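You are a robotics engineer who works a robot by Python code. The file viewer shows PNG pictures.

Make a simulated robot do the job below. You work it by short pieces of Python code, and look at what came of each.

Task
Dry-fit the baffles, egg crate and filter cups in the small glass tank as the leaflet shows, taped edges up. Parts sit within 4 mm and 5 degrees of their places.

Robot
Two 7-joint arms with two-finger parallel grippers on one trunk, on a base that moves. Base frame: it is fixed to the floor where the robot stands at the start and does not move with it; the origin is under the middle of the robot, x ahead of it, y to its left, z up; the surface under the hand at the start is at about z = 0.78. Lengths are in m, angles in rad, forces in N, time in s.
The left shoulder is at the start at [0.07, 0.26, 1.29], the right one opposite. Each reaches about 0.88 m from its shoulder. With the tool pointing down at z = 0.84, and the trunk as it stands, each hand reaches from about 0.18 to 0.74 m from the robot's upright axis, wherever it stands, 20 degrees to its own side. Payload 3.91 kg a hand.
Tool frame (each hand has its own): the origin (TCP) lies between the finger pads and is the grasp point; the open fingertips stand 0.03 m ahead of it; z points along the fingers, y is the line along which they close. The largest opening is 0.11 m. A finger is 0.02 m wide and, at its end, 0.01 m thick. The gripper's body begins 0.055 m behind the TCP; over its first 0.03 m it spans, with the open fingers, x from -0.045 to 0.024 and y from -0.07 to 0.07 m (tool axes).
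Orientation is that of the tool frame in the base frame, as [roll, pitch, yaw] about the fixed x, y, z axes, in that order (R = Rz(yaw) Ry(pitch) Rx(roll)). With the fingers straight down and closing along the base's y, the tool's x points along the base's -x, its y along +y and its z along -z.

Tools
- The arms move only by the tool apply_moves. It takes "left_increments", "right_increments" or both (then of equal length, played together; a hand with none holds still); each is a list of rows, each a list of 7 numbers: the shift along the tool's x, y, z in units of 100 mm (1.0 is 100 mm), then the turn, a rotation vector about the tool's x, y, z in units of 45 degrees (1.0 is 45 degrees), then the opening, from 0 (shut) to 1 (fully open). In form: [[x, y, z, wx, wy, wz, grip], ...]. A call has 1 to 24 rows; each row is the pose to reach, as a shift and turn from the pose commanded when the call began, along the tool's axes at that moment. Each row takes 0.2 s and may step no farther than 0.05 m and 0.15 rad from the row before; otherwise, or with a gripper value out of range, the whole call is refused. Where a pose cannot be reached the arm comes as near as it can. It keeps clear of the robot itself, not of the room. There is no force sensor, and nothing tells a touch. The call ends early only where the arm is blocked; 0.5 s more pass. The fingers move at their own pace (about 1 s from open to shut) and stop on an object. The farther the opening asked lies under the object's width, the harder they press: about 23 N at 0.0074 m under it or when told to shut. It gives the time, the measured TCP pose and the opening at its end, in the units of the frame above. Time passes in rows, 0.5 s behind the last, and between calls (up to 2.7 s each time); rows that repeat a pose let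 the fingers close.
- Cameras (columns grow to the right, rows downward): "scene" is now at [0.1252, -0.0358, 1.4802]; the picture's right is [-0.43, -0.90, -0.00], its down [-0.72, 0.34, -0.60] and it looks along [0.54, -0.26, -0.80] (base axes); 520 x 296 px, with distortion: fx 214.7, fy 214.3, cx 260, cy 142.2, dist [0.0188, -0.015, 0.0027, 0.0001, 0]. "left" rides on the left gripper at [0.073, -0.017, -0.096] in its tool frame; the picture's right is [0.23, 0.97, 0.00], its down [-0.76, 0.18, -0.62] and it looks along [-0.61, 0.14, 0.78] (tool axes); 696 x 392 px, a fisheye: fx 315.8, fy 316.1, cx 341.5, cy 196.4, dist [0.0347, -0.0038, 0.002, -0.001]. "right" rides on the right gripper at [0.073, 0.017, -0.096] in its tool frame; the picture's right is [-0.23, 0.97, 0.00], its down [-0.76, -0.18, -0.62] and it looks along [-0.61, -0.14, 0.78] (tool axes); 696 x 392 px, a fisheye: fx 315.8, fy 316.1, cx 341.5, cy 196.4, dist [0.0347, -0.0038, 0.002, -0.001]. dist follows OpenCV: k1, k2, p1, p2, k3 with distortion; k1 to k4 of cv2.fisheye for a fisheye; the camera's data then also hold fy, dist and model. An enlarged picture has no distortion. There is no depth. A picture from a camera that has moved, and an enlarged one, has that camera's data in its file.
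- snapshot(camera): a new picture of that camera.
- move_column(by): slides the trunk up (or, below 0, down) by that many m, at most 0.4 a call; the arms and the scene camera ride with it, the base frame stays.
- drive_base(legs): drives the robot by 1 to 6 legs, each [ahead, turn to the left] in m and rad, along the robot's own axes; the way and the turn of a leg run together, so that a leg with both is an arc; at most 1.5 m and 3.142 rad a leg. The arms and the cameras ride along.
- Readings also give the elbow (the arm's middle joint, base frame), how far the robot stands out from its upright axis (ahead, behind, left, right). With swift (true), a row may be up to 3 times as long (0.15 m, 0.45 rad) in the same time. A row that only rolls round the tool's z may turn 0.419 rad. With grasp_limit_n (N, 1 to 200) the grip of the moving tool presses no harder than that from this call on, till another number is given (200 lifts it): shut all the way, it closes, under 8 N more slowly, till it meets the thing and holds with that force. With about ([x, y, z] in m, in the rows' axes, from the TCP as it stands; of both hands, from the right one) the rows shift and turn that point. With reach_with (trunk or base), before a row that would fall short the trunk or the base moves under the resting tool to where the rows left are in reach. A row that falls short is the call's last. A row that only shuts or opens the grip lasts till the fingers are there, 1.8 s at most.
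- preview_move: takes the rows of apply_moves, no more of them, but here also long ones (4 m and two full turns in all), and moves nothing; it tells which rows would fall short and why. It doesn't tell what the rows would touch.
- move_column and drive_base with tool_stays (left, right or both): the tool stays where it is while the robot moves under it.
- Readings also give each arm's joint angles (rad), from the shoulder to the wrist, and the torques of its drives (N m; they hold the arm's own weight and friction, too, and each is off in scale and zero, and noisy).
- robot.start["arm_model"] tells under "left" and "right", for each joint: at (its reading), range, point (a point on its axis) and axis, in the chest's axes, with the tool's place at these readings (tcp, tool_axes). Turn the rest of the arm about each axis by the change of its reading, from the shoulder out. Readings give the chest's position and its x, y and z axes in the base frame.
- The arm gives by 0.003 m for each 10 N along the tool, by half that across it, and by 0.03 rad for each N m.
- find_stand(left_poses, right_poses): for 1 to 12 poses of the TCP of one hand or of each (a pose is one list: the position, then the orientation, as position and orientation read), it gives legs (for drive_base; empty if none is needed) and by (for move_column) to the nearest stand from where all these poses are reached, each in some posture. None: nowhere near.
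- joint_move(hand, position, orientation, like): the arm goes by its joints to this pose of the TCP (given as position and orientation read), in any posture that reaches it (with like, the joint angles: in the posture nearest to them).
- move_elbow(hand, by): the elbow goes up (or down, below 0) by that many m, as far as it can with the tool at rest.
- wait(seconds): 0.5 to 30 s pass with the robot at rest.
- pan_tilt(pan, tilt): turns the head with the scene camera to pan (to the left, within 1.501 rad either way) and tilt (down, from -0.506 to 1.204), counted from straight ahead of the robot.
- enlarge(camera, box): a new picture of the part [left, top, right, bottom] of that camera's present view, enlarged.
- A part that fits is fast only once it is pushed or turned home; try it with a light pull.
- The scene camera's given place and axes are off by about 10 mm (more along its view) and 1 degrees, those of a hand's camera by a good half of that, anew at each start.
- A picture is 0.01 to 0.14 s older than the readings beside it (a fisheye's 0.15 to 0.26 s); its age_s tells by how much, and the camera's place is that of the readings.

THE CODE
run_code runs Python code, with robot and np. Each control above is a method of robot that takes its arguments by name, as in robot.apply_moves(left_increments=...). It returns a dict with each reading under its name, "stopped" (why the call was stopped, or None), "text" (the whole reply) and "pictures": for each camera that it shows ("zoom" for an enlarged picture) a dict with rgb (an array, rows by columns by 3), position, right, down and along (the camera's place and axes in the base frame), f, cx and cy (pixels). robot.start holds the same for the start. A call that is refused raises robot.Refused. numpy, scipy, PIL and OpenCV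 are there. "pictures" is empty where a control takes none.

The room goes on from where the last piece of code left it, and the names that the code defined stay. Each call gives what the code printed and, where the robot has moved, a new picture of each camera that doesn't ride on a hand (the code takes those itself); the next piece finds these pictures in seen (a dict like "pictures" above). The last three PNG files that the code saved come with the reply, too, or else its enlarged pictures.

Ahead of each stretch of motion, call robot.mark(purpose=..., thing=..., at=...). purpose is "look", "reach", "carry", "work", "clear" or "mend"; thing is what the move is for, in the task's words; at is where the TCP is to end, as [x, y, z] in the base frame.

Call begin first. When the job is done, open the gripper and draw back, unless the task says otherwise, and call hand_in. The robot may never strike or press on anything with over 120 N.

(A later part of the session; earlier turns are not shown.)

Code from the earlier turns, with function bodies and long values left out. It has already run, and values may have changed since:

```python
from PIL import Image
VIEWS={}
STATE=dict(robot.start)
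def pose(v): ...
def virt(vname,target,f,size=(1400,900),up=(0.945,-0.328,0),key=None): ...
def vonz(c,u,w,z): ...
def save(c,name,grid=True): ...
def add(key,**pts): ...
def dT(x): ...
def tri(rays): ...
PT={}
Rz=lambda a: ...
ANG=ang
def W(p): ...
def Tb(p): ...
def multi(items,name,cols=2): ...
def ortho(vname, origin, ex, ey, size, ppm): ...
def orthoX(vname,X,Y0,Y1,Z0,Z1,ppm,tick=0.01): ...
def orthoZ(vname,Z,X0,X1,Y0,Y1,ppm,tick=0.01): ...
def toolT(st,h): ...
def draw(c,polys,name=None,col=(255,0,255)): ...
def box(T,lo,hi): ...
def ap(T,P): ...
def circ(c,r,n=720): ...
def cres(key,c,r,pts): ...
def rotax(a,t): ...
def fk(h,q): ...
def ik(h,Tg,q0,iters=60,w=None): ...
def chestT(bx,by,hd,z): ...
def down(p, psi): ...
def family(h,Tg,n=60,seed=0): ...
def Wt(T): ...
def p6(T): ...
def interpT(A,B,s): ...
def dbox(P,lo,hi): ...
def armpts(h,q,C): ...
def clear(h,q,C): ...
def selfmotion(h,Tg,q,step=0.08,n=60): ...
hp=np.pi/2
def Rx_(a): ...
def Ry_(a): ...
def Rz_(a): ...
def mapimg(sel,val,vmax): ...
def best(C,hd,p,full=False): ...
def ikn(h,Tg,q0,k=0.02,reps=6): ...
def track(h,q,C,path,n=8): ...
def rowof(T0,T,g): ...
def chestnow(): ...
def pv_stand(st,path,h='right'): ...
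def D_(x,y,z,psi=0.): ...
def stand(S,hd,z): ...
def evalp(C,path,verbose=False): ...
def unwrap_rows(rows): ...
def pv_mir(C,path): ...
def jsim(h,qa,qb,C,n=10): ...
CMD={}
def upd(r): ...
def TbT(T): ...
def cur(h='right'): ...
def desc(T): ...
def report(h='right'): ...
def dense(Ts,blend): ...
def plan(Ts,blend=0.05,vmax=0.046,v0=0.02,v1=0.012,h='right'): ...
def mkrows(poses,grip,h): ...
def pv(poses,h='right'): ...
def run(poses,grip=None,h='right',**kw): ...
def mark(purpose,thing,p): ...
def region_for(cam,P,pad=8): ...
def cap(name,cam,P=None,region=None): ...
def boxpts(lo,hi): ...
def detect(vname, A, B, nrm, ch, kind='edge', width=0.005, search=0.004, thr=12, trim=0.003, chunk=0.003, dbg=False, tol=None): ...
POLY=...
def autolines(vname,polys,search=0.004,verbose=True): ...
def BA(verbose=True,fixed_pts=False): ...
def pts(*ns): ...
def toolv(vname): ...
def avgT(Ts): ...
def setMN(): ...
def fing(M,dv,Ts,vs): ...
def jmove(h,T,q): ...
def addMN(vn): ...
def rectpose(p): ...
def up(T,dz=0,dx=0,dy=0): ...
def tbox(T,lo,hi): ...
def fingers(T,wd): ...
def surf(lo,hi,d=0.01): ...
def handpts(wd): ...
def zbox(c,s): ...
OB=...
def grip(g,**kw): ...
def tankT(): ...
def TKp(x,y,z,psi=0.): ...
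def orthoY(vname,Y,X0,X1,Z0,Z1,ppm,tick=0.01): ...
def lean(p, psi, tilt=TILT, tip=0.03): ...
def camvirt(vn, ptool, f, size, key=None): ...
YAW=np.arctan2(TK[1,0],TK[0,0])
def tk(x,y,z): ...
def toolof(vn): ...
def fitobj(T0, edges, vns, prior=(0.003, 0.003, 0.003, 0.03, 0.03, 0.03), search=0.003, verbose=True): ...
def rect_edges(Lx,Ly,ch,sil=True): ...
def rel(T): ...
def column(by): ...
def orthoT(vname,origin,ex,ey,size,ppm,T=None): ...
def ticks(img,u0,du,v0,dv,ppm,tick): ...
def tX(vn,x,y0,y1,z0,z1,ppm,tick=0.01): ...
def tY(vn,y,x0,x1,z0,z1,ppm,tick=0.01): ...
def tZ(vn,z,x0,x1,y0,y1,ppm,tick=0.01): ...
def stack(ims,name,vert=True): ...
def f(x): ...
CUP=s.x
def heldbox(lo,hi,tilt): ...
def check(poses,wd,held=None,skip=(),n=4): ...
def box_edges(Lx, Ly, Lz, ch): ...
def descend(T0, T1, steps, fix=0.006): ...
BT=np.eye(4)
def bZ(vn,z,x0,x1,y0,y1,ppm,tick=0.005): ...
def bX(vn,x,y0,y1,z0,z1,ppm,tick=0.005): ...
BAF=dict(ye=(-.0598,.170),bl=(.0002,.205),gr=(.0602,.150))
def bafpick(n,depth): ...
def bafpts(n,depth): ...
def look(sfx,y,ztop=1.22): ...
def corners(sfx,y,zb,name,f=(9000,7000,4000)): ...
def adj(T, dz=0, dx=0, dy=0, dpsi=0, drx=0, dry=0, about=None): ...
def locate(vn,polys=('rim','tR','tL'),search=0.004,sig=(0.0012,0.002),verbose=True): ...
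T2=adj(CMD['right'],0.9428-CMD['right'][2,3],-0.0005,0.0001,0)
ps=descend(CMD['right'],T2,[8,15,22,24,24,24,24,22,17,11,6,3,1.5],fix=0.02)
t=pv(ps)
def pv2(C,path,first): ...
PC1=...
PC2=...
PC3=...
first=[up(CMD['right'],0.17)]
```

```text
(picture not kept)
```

```python
import inspect
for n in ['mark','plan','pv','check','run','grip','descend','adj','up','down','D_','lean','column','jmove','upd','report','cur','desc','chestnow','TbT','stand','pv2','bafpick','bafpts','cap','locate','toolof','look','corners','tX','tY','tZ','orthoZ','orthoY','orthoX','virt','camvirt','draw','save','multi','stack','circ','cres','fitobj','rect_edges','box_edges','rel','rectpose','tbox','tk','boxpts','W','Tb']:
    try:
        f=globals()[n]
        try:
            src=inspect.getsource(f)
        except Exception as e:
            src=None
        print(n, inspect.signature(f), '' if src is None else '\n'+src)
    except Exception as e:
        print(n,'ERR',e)
print(desc(CMD['right']) if callable(desc) else None)
print(STATE.keys())
print(OB)
```

```text
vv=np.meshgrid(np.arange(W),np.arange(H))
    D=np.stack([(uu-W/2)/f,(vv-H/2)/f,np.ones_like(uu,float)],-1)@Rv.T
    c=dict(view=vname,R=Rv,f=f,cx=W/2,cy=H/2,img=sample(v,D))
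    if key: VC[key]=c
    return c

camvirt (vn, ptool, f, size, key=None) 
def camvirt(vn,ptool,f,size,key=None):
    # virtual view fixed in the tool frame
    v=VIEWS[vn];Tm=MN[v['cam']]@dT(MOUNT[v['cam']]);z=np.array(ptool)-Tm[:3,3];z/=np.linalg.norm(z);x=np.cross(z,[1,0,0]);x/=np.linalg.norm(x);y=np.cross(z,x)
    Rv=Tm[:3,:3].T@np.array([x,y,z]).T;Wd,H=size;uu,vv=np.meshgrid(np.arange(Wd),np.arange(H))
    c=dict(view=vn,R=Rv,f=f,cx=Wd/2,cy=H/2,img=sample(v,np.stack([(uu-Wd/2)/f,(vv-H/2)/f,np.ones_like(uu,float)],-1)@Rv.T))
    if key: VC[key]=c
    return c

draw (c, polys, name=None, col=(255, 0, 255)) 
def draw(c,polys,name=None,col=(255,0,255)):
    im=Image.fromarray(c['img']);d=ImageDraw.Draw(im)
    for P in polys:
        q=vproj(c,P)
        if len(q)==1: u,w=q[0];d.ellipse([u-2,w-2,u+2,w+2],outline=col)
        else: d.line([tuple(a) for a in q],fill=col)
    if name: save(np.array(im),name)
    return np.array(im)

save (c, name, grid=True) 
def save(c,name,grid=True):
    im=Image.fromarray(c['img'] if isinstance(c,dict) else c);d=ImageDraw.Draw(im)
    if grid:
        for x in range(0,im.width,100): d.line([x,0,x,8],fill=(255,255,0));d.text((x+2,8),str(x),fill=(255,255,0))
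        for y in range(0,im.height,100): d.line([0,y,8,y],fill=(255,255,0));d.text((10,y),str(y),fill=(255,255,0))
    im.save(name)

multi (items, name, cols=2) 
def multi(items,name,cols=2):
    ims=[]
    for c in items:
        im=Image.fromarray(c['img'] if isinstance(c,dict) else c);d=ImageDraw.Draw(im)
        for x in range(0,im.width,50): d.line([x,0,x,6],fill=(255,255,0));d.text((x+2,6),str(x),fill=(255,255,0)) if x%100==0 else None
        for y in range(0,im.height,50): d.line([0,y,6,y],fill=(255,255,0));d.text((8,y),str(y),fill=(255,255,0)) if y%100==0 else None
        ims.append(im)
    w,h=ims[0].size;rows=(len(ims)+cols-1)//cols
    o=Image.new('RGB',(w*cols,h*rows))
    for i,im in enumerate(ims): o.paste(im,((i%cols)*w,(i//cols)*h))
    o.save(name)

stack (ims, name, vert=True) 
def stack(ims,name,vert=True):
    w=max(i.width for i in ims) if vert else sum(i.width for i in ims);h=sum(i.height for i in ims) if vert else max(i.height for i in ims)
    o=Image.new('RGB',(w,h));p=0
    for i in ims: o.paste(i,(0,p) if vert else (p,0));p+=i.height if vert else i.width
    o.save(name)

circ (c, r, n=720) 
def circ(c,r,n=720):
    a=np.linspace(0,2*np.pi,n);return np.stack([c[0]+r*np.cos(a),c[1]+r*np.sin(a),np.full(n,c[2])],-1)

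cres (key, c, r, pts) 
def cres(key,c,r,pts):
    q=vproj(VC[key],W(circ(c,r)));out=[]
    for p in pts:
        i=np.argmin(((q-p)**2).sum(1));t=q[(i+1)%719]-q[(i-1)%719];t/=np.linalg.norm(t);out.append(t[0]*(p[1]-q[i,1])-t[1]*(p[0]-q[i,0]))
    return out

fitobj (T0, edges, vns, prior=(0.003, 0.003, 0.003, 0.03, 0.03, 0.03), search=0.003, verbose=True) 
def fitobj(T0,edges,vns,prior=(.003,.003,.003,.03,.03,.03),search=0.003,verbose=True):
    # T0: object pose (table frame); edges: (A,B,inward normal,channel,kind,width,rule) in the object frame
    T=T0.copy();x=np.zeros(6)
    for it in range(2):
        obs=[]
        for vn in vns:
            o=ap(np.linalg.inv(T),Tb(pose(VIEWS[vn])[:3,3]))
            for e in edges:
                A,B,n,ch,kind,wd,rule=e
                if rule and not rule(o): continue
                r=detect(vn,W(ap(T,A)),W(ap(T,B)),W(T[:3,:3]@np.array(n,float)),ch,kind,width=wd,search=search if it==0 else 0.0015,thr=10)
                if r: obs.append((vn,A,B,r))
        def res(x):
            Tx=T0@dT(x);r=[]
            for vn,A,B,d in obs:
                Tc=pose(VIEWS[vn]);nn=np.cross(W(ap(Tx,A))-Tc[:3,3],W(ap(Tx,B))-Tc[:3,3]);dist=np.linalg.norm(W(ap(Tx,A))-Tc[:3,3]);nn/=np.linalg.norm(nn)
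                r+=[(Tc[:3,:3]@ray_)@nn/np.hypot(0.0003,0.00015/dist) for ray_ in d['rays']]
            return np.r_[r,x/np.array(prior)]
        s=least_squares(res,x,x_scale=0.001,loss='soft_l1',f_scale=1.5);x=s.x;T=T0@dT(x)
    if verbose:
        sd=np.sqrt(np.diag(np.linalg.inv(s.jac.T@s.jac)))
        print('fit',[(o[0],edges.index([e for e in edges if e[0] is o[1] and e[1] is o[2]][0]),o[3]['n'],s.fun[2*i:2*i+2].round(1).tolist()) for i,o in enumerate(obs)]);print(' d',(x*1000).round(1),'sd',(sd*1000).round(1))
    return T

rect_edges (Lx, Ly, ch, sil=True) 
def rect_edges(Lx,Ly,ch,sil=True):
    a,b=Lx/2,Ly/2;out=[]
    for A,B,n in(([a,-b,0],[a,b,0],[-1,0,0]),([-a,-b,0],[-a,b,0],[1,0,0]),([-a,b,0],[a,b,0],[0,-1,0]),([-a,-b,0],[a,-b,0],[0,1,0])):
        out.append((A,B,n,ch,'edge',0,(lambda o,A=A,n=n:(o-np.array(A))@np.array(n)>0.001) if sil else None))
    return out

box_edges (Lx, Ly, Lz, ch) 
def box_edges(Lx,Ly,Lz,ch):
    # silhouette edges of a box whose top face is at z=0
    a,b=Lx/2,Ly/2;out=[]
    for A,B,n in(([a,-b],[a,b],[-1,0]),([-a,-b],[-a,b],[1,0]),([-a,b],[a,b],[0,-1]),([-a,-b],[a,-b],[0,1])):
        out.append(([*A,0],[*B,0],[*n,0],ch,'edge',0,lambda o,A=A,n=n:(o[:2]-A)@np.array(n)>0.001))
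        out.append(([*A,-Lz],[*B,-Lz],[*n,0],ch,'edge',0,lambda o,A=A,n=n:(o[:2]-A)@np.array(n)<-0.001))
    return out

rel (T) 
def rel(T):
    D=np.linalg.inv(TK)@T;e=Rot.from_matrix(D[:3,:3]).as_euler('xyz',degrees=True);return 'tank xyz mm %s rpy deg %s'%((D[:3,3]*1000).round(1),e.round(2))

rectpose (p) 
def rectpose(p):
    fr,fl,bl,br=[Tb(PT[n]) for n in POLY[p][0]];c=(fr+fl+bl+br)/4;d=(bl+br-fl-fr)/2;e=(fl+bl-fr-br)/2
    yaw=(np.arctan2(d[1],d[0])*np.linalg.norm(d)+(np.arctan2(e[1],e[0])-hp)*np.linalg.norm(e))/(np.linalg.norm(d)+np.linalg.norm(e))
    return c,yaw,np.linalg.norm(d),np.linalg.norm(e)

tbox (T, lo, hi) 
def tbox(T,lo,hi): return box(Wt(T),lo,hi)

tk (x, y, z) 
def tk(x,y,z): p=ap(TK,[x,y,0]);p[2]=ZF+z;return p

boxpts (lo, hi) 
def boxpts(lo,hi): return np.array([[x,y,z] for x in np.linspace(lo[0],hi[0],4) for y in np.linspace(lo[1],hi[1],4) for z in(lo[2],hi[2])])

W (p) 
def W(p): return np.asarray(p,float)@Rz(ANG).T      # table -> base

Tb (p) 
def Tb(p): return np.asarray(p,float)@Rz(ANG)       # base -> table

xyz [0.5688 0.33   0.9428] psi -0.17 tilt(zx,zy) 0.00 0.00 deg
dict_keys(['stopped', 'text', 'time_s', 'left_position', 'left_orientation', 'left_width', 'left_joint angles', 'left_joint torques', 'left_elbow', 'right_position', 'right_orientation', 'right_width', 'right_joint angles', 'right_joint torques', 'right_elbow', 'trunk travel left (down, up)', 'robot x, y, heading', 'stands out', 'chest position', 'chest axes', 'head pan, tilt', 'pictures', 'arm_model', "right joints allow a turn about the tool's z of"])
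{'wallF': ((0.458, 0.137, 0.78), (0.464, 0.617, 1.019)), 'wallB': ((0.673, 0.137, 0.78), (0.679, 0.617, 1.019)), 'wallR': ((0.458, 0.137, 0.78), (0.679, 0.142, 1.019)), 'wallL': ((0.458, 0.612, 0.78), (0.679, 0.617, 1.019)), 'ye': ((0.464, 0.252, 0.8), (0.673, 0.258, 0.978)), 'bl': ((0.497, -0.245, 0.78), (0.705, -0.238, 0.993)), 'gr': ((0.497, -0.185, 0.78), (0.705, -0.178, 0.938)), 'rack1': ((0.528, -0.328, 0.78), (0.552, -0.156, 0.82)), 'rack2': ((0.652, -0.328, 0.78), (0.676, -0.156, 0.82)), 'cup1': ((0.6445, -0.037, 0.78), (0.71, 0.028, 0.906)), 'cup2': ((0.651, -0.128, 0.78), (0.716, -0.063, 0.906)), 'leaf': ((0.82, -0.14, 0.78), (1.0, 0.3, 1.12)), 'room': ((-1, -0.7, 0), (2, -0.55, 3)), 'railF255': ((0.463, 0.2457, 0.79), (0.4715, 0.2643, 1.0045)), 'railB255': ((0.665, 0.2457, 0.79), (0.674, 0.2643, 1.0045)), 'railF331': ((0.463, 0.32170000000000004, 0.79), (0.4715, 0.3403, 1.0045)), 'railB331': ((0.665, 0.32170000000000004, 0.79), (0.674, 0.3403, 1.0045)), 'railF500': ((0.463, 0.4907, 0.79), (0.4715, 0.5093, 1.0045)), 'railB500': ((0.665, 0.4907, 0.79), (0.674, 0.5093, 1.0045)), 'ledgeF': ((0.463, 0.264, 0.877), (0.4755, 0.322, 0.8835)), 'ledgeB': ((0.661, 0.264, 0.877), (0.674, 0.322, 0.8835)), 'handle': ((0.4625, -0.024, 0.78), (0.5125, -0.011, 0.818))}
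at 112 s; pictures: none, as the robot has not moved
```

```python
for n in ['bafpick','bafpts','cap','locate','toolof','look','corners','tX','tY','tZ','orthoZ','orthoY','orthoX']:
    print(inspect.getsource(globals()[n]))
print(CUP,BT,BAF)
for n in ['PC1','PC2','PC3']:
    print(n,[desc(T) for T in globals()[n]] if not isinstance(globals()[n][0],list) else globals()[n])
```

```text
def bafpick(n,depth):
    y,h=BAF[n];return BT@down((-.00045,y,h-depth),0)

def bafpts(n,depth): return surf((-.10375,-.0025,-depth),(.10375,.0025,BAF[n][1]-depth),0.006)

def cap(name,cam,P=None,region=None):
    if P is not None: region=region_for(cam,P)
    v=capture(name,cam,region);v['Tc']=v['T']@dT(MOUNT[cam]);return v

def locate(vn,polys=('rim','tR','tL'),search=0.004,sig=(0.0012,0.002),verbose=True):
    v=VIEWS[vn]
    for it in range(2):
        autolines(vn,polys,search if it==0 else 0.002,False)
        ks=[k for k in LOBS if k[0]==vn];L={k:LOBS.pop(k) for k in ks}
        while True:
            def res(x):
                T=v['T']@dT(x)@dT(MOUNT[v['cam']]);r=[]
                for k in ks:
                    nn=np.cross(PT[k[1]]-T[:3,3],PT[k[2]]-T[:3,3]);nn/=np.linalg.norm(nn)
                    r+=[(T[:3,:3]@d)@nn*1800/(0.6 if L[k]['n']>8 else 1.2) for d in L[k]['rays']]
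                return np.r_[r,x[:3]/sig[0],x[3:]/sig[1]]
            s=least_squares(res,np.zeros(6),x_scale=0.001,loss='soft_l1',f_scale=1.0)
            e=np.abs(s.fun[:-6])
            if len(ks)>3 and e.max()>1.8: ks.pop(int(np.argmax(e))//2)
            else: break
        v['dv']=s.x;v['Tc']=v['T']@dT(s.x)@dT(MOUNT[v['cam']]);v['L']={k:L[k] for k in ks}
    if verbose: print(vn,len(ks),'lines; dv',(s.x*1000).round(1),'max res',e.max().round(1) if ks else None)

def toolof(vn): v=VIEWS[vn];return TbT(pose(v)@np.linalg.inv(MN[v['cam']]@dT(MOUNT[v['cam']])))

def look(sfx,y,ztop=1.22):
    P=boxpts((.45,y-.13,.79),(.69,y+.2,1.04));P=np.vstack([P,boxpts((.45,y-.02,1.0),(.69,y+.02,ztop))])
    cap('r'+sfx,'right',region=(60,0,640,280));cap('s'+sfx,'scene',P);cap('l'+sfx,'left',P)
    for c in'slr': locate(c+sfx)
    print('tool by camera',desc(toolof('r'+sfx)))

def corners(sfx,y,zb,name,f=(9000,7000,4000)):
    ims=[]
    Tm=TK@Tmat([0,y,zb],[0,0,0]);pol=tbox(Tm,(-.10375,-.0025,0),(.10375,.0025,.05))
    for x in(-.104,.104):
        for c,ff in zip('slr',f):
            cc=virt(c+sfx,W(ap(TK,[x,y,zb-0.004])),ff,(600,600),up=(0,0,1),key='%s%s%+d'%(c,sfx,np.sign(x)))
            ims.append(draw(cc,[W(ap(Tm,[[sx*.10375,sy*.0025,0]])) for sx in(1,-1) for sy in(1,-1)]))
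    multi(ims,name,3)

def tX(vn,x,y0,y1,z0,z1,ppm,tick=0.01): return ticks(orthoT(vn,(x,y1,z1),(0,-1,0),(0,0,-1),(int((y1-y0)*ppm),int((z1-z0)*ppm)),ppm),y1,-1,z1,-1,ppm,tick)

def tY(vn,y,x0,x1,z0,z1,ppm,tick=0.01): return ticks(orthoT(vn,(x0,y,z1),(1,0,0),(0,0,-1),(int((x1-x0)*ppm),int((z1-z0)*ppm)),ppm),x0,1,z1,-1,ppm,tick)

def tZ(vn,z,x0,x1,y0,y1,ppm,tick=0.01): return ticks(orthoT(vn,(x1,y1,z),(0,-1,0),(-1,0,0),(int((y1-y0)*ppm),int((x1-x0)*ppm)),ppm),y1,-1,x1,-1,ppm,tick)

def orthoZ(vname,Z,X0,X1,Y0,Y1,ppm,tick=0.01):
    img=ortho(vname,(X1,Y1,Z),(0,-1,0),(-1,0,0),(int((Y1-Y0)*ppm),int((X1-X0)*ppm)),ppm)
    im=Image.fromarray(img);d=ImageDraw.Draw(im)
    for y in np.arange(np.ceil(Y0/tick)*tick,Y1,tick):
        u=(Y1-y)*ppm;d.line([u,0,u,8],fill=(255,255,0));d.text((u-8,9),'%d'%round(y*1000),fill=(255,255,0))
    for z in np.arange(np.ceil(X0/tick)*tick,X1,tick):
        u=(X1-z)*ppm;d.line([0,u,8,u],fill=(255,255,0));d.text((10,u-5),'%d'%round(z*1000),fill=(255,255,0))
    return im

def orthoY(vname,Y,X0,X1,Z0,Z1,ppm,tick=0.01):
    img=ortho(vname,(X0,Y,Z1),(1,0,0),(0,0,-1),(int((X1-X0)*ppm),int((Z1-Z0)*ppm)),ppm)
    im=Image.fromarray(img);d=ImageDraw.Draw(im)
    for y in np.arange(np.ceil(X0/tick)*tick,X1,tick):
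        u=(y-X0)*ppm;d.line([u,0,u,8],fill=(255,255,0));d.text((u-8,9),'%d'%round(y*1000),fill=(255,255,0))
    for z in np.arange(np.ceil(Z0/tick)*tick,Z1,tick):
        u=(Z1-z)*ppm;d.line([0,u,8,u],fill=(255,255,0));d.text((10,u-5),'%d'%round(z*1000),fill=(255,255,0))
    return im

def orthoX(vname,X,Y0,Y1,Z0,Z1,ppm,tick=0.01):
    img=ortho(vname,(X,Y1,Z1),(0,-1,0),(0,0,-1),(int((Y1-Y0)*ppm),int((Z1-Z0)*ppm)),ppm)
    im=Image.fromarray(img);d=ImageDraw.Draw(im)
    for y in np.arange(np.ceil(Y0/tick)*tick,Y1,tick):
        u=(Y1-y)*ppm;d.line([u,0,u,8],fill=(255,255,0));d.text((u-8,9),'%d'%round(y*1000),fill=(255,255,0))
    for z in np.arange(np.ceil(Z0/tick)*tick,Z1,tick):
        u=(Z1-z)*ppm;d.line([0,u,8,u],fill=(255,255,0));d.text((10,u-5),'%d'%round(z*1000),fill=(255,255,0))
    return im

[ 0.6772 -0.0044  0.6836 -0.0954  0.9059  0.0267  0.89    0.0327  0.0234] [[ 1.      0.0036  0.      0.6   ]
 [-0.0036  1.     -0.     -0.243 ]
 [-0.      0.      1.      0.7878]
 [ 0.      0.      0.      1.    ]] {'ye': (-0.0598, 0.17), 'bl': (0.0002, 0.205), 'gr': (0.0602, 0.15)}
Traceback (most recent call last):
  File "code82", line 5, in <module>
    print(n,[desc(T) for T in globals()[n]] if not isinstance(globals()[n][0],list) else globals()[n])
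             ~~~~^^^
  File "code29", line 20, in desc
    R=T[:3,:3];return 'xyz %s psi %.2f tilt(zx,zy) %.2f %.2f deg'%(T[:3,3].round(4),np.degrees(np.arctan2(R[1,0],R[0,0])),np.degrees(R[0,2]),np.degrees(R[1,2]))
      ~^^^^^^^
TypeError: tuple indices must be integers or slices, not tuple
at 112 s; pictures: none, as the robot has not moved
```

```python
print(STATE['stands out'],STATE['robot x, y, heading'],STATE['trunk travel left (down, up)'])
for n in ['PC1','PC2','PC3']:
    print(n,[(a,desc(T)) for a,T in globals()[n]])
OB['gr']=((0.464,0.328,0.79),(0.673,0.3335,0.941))
Tup=up(T2,0.165)
ps=plan([Tup],v0=0.012,v1=0.02)
check(ps,0.03);print(pv(ps))
mark('clear','green baffle',Tup[:3,3])
grip(0.030/0.11)
r=run(ps);report()
```

```text
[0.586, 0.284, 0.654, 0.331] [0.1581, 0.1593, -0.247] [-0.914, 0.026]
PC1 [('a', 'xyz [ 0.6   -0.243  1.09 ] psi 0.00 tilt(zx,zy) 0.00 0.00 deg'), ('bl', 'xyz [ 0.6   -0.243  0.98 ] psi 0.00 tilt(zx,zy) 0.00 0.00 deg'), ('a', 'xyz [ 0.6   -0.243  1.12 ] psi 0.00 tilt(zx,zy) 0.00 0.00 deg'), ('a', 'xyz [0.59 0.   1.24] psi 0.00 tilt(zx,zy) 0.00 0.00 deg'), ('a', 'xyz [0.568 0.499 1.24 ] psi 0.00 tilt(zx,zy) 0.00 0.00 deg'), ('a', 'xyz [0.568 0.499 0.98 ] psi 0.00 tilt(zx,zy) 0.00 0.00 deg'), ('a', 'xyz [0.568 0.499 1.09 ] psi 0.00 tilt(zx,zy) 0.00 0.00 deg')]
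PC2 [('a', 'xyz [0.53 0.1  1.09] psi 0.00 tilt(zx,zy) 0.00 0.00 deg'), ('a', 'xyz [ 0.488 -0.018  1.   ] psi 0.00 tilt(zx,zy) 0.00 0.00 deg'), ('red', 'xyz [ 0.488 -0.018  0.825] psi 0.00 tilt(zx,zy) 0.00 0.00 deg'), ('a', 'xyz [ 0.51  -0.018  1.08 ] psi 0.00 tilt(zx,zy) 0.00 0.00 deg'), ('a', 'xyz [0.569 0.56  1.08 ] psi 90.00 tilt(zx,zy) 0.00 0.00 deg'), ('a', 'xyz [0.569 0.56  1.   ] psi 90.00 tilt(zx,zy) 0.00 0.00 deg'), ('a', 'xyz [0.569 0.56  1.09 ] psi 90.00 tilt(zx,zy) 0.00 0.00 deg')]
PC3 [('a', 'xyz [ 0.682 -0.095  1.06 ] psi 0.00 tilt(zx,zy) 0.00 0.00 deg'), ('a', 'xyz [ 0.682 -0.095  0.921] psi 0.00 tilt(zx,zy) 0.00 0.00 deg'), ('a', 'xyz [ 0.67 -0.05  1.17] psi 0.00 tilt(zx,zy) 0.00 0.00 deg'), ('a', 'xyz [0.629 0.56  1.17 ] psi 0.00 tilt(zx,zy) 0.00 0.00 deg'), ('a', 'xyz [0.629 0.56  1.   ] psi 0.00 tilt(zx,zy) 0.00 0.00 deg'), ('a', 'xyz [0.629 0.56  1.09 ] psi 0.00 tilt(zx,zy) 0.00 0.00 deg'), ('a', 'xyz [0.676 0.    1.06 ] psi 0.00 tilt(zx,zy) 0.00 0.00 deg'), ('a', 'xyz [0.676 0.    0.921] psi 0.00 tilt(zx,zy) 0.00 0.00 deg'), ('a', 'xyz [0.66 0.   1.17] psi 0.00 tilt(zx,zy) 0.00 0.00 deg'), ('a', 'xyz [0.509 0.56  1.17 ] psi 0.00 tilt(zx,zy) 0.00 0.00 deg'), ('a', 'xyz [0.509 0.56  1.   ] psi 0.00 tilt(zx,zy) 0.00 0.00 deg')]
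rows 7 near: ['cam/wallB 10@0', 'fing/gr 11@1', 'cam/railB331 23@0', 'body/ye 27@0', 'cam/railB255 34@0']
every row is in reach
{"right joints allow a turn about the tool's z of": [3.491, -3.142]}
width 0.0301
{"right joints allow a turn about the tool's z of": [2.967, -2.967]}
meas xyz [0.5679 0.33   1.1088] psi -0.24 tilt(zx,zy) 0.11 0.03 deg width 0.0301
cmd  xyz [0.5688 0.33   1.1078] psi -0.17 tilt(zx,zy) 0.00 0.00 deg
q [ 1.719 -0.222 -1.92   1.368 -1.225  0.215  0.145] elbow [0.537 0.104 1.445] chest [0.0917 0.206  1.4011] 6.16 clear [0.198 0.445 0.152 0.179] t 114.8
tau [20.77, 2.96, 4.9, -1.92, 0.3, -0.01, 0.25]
at 115 s; pictures: scene
```

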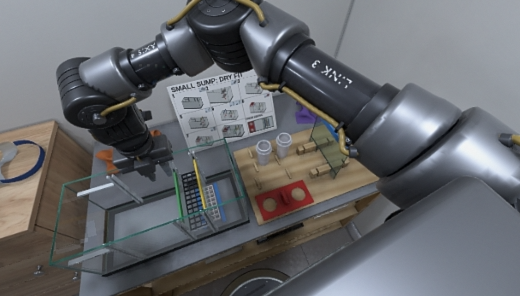

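```python
print('left elbow',Tb(STATE['left_elbow']).round(3),'left',desc(cur('left')),STATE['stands out'],STATE['head pan, tilt'])
for k,v in VIEWS.items():
    if v['cam']=='scene':
        T=TbT(pose(v));d=T[:3,2];print(k,T[:3,3].round(2),round(np.degrees(np.arctan2(d[1],d[0]))),round(np.degrees(np.arcsin(-d[2]))),end=' | ')
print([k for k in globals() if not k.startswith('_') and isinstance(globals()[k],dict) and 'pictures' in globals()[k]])
```

```text
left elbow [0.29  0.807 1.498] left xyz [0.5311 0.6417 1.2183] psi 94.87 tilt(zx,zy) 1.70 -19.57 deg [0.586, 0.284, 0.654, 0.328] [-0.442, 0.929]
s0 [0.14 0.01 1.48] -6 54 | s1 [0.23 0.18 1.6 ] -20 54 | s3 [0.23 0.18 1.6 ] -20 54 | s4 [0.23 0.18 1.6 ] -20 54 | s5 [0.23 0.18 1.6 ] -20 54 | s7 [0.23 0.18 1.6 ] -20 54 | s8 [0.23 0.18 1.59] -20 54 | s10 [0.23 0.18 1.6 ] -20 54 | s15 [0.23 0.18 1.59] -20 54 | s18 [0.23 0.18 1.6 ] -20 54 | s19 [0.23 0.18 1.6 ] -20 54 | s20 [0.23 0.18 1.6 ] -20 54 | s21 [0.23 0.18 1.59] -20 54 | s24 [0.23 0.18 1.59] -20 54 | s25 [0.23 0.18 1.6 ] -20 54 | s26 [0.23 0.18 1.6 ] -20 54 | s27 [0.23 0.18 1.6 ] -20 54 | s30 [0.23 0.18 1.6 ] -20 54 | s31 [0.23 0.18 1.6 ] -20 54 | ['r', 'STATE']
at 115 s; pictures: none, as the robot has not moved
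```

```python
def basenow():
    x,y,th=STATE['robot x, y, heading'];p=Tb([x,y,0]);return p[0],p[1],th-ANG
def baseT(b):
    T=np.eye(4);T[:3,:3]=Rz(b[2]);T[:2,3]=b[:2];return T
b0=basenow();print(b0[:2],np.degrees(b0[2]))
tgt=np.array([0.0745,0.4477]);d=tgt-np.array(b0[:2]);hd=np.arctan2(d[1],d[0])-np.pi
legs=[[0,float(hd-b0[2])],[-float(np.linalg.norm(d)),0],[0,float(np.radians(8)-hd)]];print(legs)
Tbl=bafpick('bl',0.010)
mark('reach','blue baffle',Tbl[:3,3])
r=upd(robot.drive_base(legs=legs));print(r['text'][:600])
b1=basenow();print(b1[:2],np.degrees(b1[2]))
M=baseT(b1)@np.linalg.inv(baseT(b0))
for h in CMD: CMD[h]=M@CMD[h]
report();print('left',desc(cur('left')),desc(CMD['left']))
```

```text
(np.float64(0.09312080100715522), np.float64(0.20420728787138281)) 6.117809416074548
[[0, -1.6012470511179422], [-0.24420367542258184, 0], [0, 1.6340974739574758]]
time_s: 124.3
left_position: [0.7729, 0.6795, 1.22]
left_orientation: [-3.142, 0.351, 1.35]
left_width: 0.1103
left_joint angles: [2.117, 1.04, -2.138, 1.824, -1.168, 0.496, 0.794]
left_joint torques: [17.23, -8.92, 9.34, -2.54, 0.61, 0.24, 0.13]
left_elbow: [0.5952, 0.907, 1.4987]
right_position: [0.7134, 0.3701, 1.1073]
right_orientation: [3.14, -0.002, -0.306]
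right_width: 0.0301
right_joint angles: [1.717, -0.222, -1.92, 1.368, -1.223, 0.215, 0.136]
right_joint torques: [20.57, 3.44, 4.77, -1.66, 0.36, -0.2, 0.2]
right_elbow: [0.6132, 0.1641, 1.4422]
trunk travel left (down, up): [-0.911, 
(np.float64(0.07013856342825786), np.float64(0.44655345919634337)) 8.810711053189417
meas xyz [0.541  0.5943 1.1073] psi 2.74 tilt(zx,zy) 0.12 -0.09 deg width 0.0301
cmd  xyz [0.5394 0.5945 1.1078] psi 2.52 tilt(zx,zy) 0.00 0.00 deg
q [ 1.717 -0.222 -1.92   1.368 -1.223  0.215  0.136] elbow [0.518 0.366 1.442] chest [0.0694 0.4502 1.4014] 8.79 clear [0.175 0.694 0.152 0.179] t 124.3
tau [20.57, 3.44, 4.77, -1.66, 0.36, -0.2, 0.2]
left xyz [0.4896 0.9052 1.22  ] psi 97.62 tilt(zx,zy) 2.64 -19.52 deg xyz [0.4861 0.9024 1.22  ] psi 97.69 tilt(zx,zy) 2.62 -19.42 deg
at 124 s; pictures: scene
```

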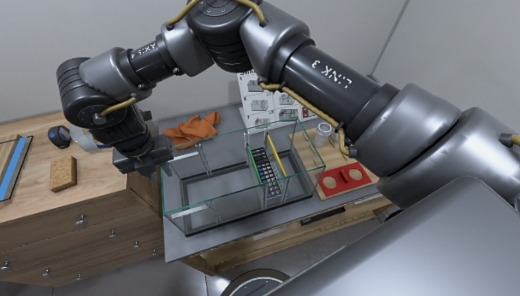

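```python
P=boxpts((.45,.12,.79),(.69,.63,1.04))
cap('r34','right',region=(0,0,696,392));cap('s34','scene',P);cap('l34','left',P)
for c in 'slr': locate(c+'34',search=0.006)
print('tool by camera',desc(toolof('r34')));print('left by camera',desc(toolof('l34')))
ims=[]
for c in 'slr':
    cc=virt(c+'34',W([0.568,0.377,0.95]),{'s':1000,'l':900,'r':450}[c],(900,700),up=(0,0,1))
    ims.append(draw(cc,[np.array([PT[n] for n in POLY[p][0]]+[PT[POLY[p][0][0]]]) for p in ('rim','tR','tL')]))
multi(ims,'a.png',2)
```

```text
s34 9 lines; dv [0.1 0.4 0.2 0.3 0.2 0.2] max res 0.4
l34 10 lines; dv [ 0.   2.2  3.6  2.7  1.1 -1. ] max res 1.4
r34 7 lines; dv [ 2.7 -0.1 -0.5 -0.7 -2.1  3.4] max res 1.0
tool by camera xyz [0.5419 0.5933 1.1073] psi 2.57 tilt(zx,zy) 0.07 -0.06 deg
left by camera xyz [0.4922 0.9011 1.2195] psi 97.52 tilt(zx,zy) 2.49 -19.45 deg
at 124 s; pictures: a.png
```

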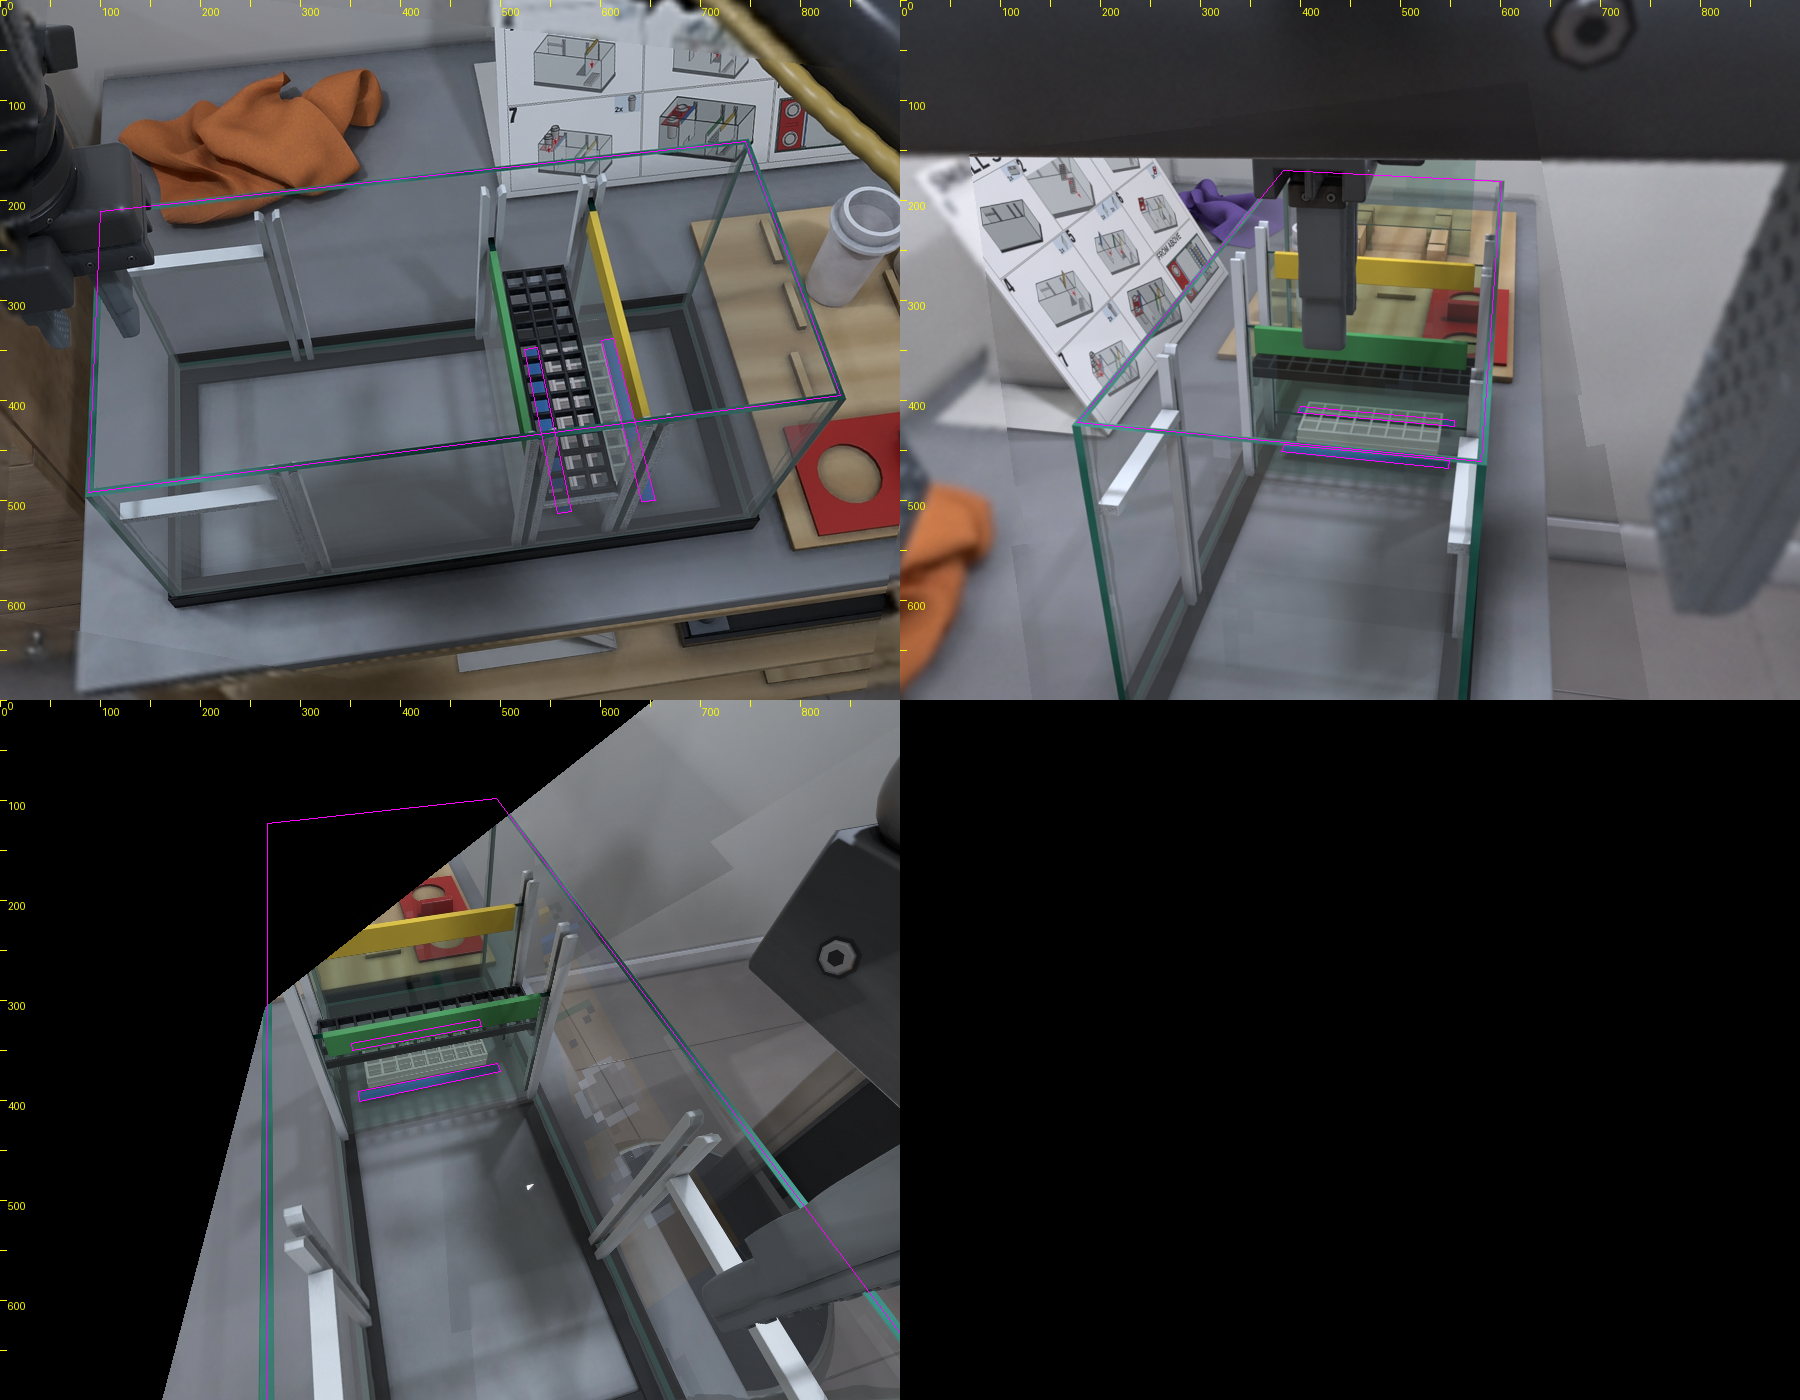

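```python
CMD['right']=D_(0.5420,0.5940,1.1078,np.radians(2.57));CMD['left']=toolof('l34')
Tbl=bafpick('bl',0.010);Th=up(Tbl,0.052)
ps=plan([up(Tbl,0.11),Th],blend=0.06,vmax=0.049,v0=0.03,v1=0.016)
check(ps,0.03);print(pv(ps))
print(desc(Tbl))
```

```text
rows 21 near: ['fing/bl 16@20']
every row is in reach
xyz [ 0.5996 -0.2428  0.9828] psi -0.20 tilt(zx,zy) 0.00 0.00 deg
at 124 s; pictures: scene
```

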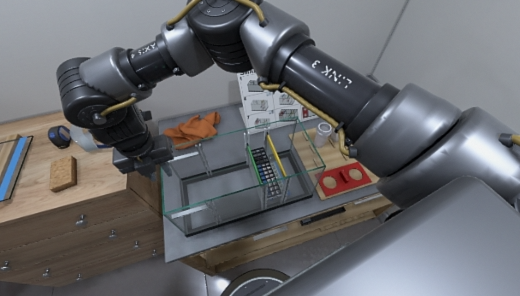

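```python
mark('reach','blue baffle',Tbl[:3,3])
r=run(ps);report()
upd(robot.wait(seconds=0.5))
cap('r35','right',region=(0,0,696,392));cap('s35','scene',boxpts((.43,-.33,.79),(.72,.2,1.04)))
locate('r35',('rim','red','board'));locate('s35',('rim','red','board','tR','tL'))
print('tool by camera',desc(toolof('r35')))
y,h=BAF['bl']
pol=tbox(BT,(-.10375,y-.0025,0),(.10375,y+.0025,h))
c1=virt('r35',W([0.6,-0.243,0.96]),600,(1000,800),up=(0,0,1));c2=virt('s35',W([0.6,-0.243,0.93]),2500,(1000,800),up=(0,0,1))
multi([draw(c1,pol),draw(c2,pol)],'a.png',2)
```

```text
{"right joints allow a turn about the tool's z of": [5.061, -1.396]}
meas xyz [ 0.6026 -0.2414  1.0328] psi -0.18 tilt(zx,zy) 0.29 -0.15 deg width 0.0301
cmd  xyz [ 0.5996 -0.2428  1.0348] psi -0.20 tilt(zx,zy) 0.00 0.00 deg
q [ 1.487  1.105 -2.159  0.634 -1.105  0.492 -1.756] elbow [ 0.419 -0.089  1.37 ] chest [0.0715 0.4491 1.4022] 8.79 clear [0.34  0.263 0.159 0.361] t 129.5
tau [14.65, 3.42, 2.46, -3.71, 0.34, -0.2, 0.37]
r35 8 lines; dv [-1.2  2.2  0.9 -0.8 -1.2  0.1] max res 1.1
s35 11 lines; dv [ 0.1  0.  -0.6 -0.1 -0.1  0. ] max res 1.3
tool by camera xyz [ 0.6019 -0.2412  1.0341] psi -0.12 tilt(zx,zy) 0.18 -0.05 deg
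at 130 s; pictures: scene, a.png
```

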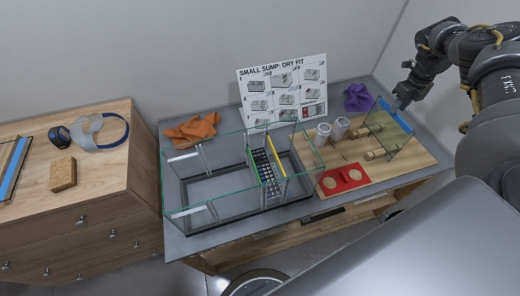

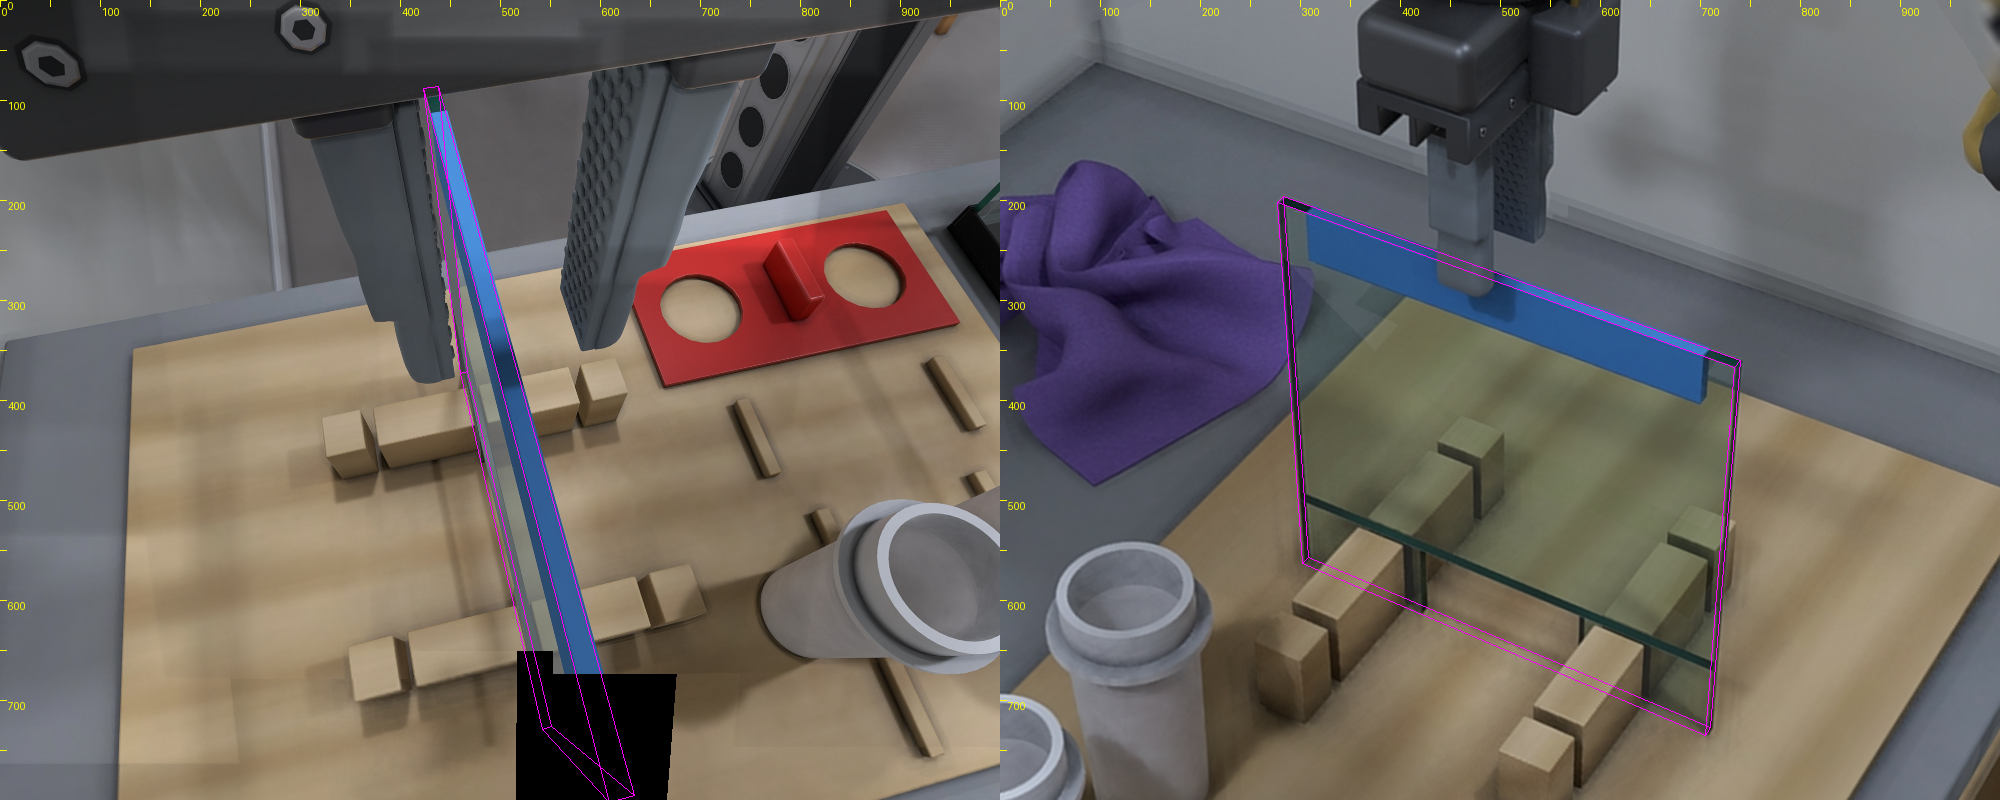

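```python
CMD['right']=D_(0.6020,-0.2413,1.0345,np.radians(-0.09))
ps=descend(CMD['right'],Tbl,[0.012,0.018,0.014,0.008],fix=0.03)
print(pv(ps))
r=run(ps);report()
grip(0.0)
mark('carry','blue baffle',tk(0,0.122,0.195))
r=run([up(Tbl,0.004),up(Tbl,0.012),up(Tbl,0.022)]);report()
upd(robot.wait(seconds=0.5))
cap('r36','right',region=(0,0,696,392));cap('s36','scene',boxpts((.43,-.33,.79),(.72,.2,1.04)))
locate('r36',('rim','red','board'));locate('s36',('rim','red','board','tR','tL'))
print('tool by camera',desc(toolof('r36')))
pol=tbox(up(BT,0.022),(-.10375,y-.0025,0),(.10375,y+.0025,h))
c1=virt('r36',W([0.6,-0.243,0.97]),500,(1000,800),up=(0,0,1));c2=virt('s36',W([0.6,-0.243,0.93]),2700,(1000,800),up=(0,0,1))
multi([draw(c1,pol),draw(c2,pol)],'a.png',2)
```

```text
every row is in reach
{"right joints allow a turn about the tool's z of": [4.887, -1.571]}
meas xyz [ 0.6002 -0.2416  0.9826] psi -0.18 tilt(zx,zy) 0.17 -0.15 deg width 0.0301
cmd  xyz [ 0.5996 -0.2428  0.9828] psi -0.20 tilt(zx,zy) 0.00 0.00 deg
q [ 1.304  1.028 -2.159  0.506 -0.96   0.602 -1.698] elbow [ 0.431 -0.074  1.329] chest [0.0715 0.4491 1.4022] 8.79 clear [0.306 0.262 0.159 0.407] t 131.2
tau [14.42, 8.44, 1.76, -4.48, 0.33, -0.17, 0.3]
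{"right joints allow a turn about the tool's z of": [4.887, -1.571]}
width 0.0049
{"right joints allow a turn about the tool's z of": [4.887, -1.571]}
meas xyz [ 0.5999 -0.2421  1.0049] psi -0.18 tilt(zx,zy) 0.29 -0.15 deg width 0.0049
cmd  xyz [ 0.5996 -0.2428  1.0048] psi -0.20 tilt(zx,zy) 0.00 0.00 deg
q [ 1.382  1.068 -2.154  0.567 -1.023  0.55  -1.728] elbow [ 0.424 -0.084  1.35 ] chest [0.0713 0.4488 1.4022] 8.79 clear [0.323 0.26  0.159 0.412] t 133.0
tau [16.09, 5.93, 2.02, -4.67, 0.33, -0.1, 0.23]
r36 8 lines; dv [ 0.9 -0.8  0.9  0.9 -0.4 -0. ] max res 1.5
s36 11 lines; dv [ 0.1 -0.1 -0.5 -0.1 -0.1  0.1] max res 1.3
tool by camera xyz [ 0.6011 -0.2433  1.0034] psi -0.12 tilt(zx,zy) 0.12 0.01 deg
at 133 s; pictures: scene, a.png
```

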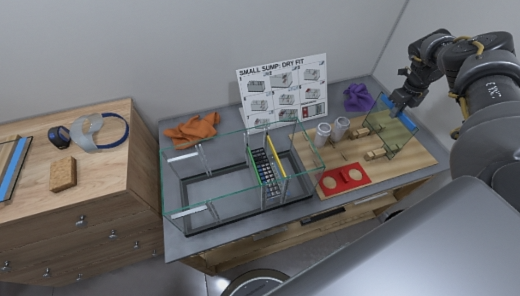

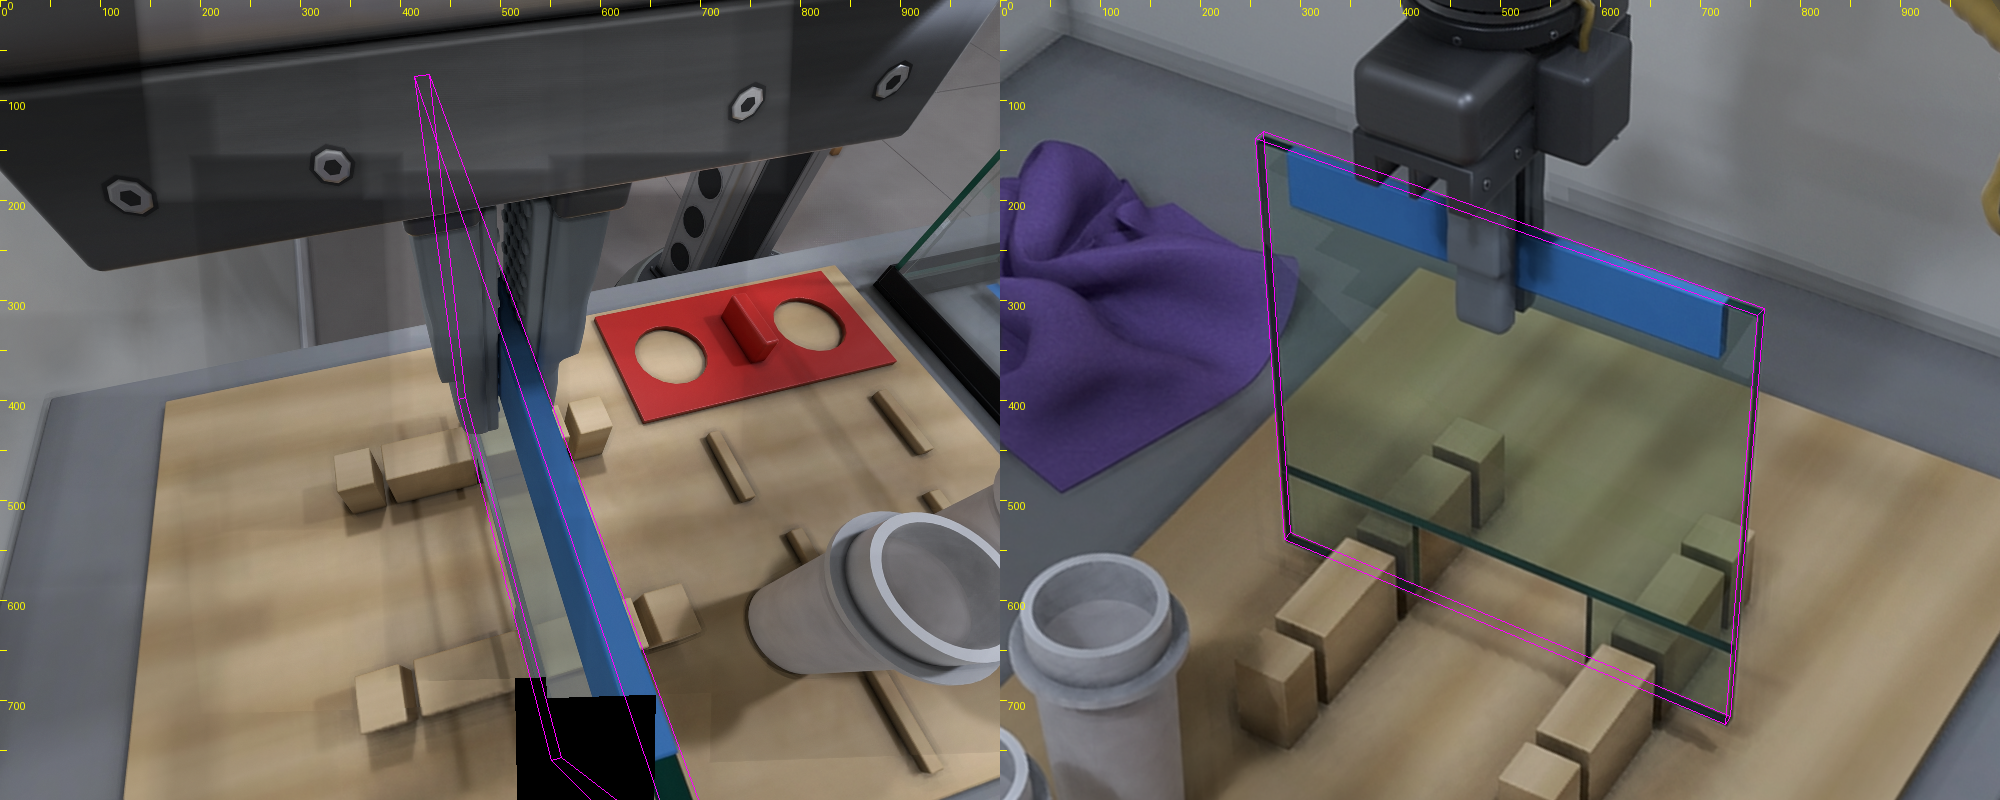

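```python
Tb3=down(tk(0,0.1220,0.2286+0.007+0.195),YAW)
ps=plan([up(Tbl,0.15),D_(0.585,0.02,1.25,YAW),up(Tb3,0.03),Tb3],blend=0.05,vmax=0.049,v0=0.016,v1=0.012)
OB.pop('bl',None)
check(ps,0.005,bafpts('bl',0.010));print(pv(ps));print(desc(Tb3))
for T in ps: print(T[:3,3].round(3),end=' ')
```

```text
rows 22 near: ['held/rack1 0@0', 'held/rack2 0@0', 'held/wallB 7@21', 'held/wallF 7@21', 'held/railF500 22@21', 'held/railB500 22@21']
every row is in reach
xyz [0.5688 0.4985 1.221 ] psi -0.20 tilt(zx,zy) 0.00 0.00 deg
[ 0.6   -0.243  1.022] [ 0.6   -0.243  1.054] [ 0.599 -0.241  1.099] [ 0.598 -0.219  1.139] [ 0.596 -0.178  1.162] [ 0.594 -0.134  1.181] [ 0.591 -0.091  1.201] [ 0.589 -0.048  1.22 ] [ 0.586 -0.004  1.238] [0.584 0.042 1.248] [0.583 0.09  1.25 ] [0.581 0.137 1.25 ] [0.579 0.185 1.25 ] [0.578 0.232 1.25 ] [0.576 0.28  1.251] [0.575 0.327 1.251] [0.573 0.375 1.251] [0.571 0.419 1.251] [0.57  0.456 1.251] [0.569 0.483 1.245] [0.569 0.497 1.232] [0.569 0.498 1.221]
at 133 s; pictures: scene
```

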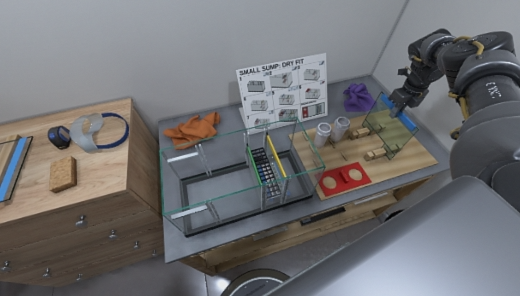

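```python
r=run(ps);report()
upd(robot.wait(seconds=0.5))
look('37',0.4985,ztop=1.24)
corners('37',0.1220,0.2286+0.007,'a.png')
```

```text
{"right joints allow a turn about the tool's z of": [2.793, -3.491]}
meas xyz [0.5683 0.4998 1.2201] psi -0.18 tilt(zx,zy) 0.17 -0.15 deg width 0.0049
cmd  xyz [0.5688 0.4985 1.221 ] psi -0.20 tilt(zx,zy) 0.00 0.00 deg
q [ 2.023  0.037 -1.957  1.681 -1.159  0.408  0.223] elbow [0.518 0.27  1.551] chest [0.0716 0.4506 1.3987] 8.79 clear [0.302 0.695 0.153 0.307] t 138.7
tau [23.41, 5.51, 5.34, -4.07, 0.31, -0.12, 0.27]
s37 5 lines; dv [ 0.3  0.   0.3 -0.1  0.1  0.2] max res 0.6
l37 10 lines; dv [0.1 0.3 1.8 1.7 0.4 0.1] max res 1.0
r37 5 lines; dv [ 0.1 -0.1  1.5 -0.3  0.1  1.5] max res 0.4
tool by camera xyz [0.5676 0.4978 1.2202] psi -0.09 tilt(zx,zy) 0.11 -0.12 deg
at 139 s; pictures: scene, a.png
```

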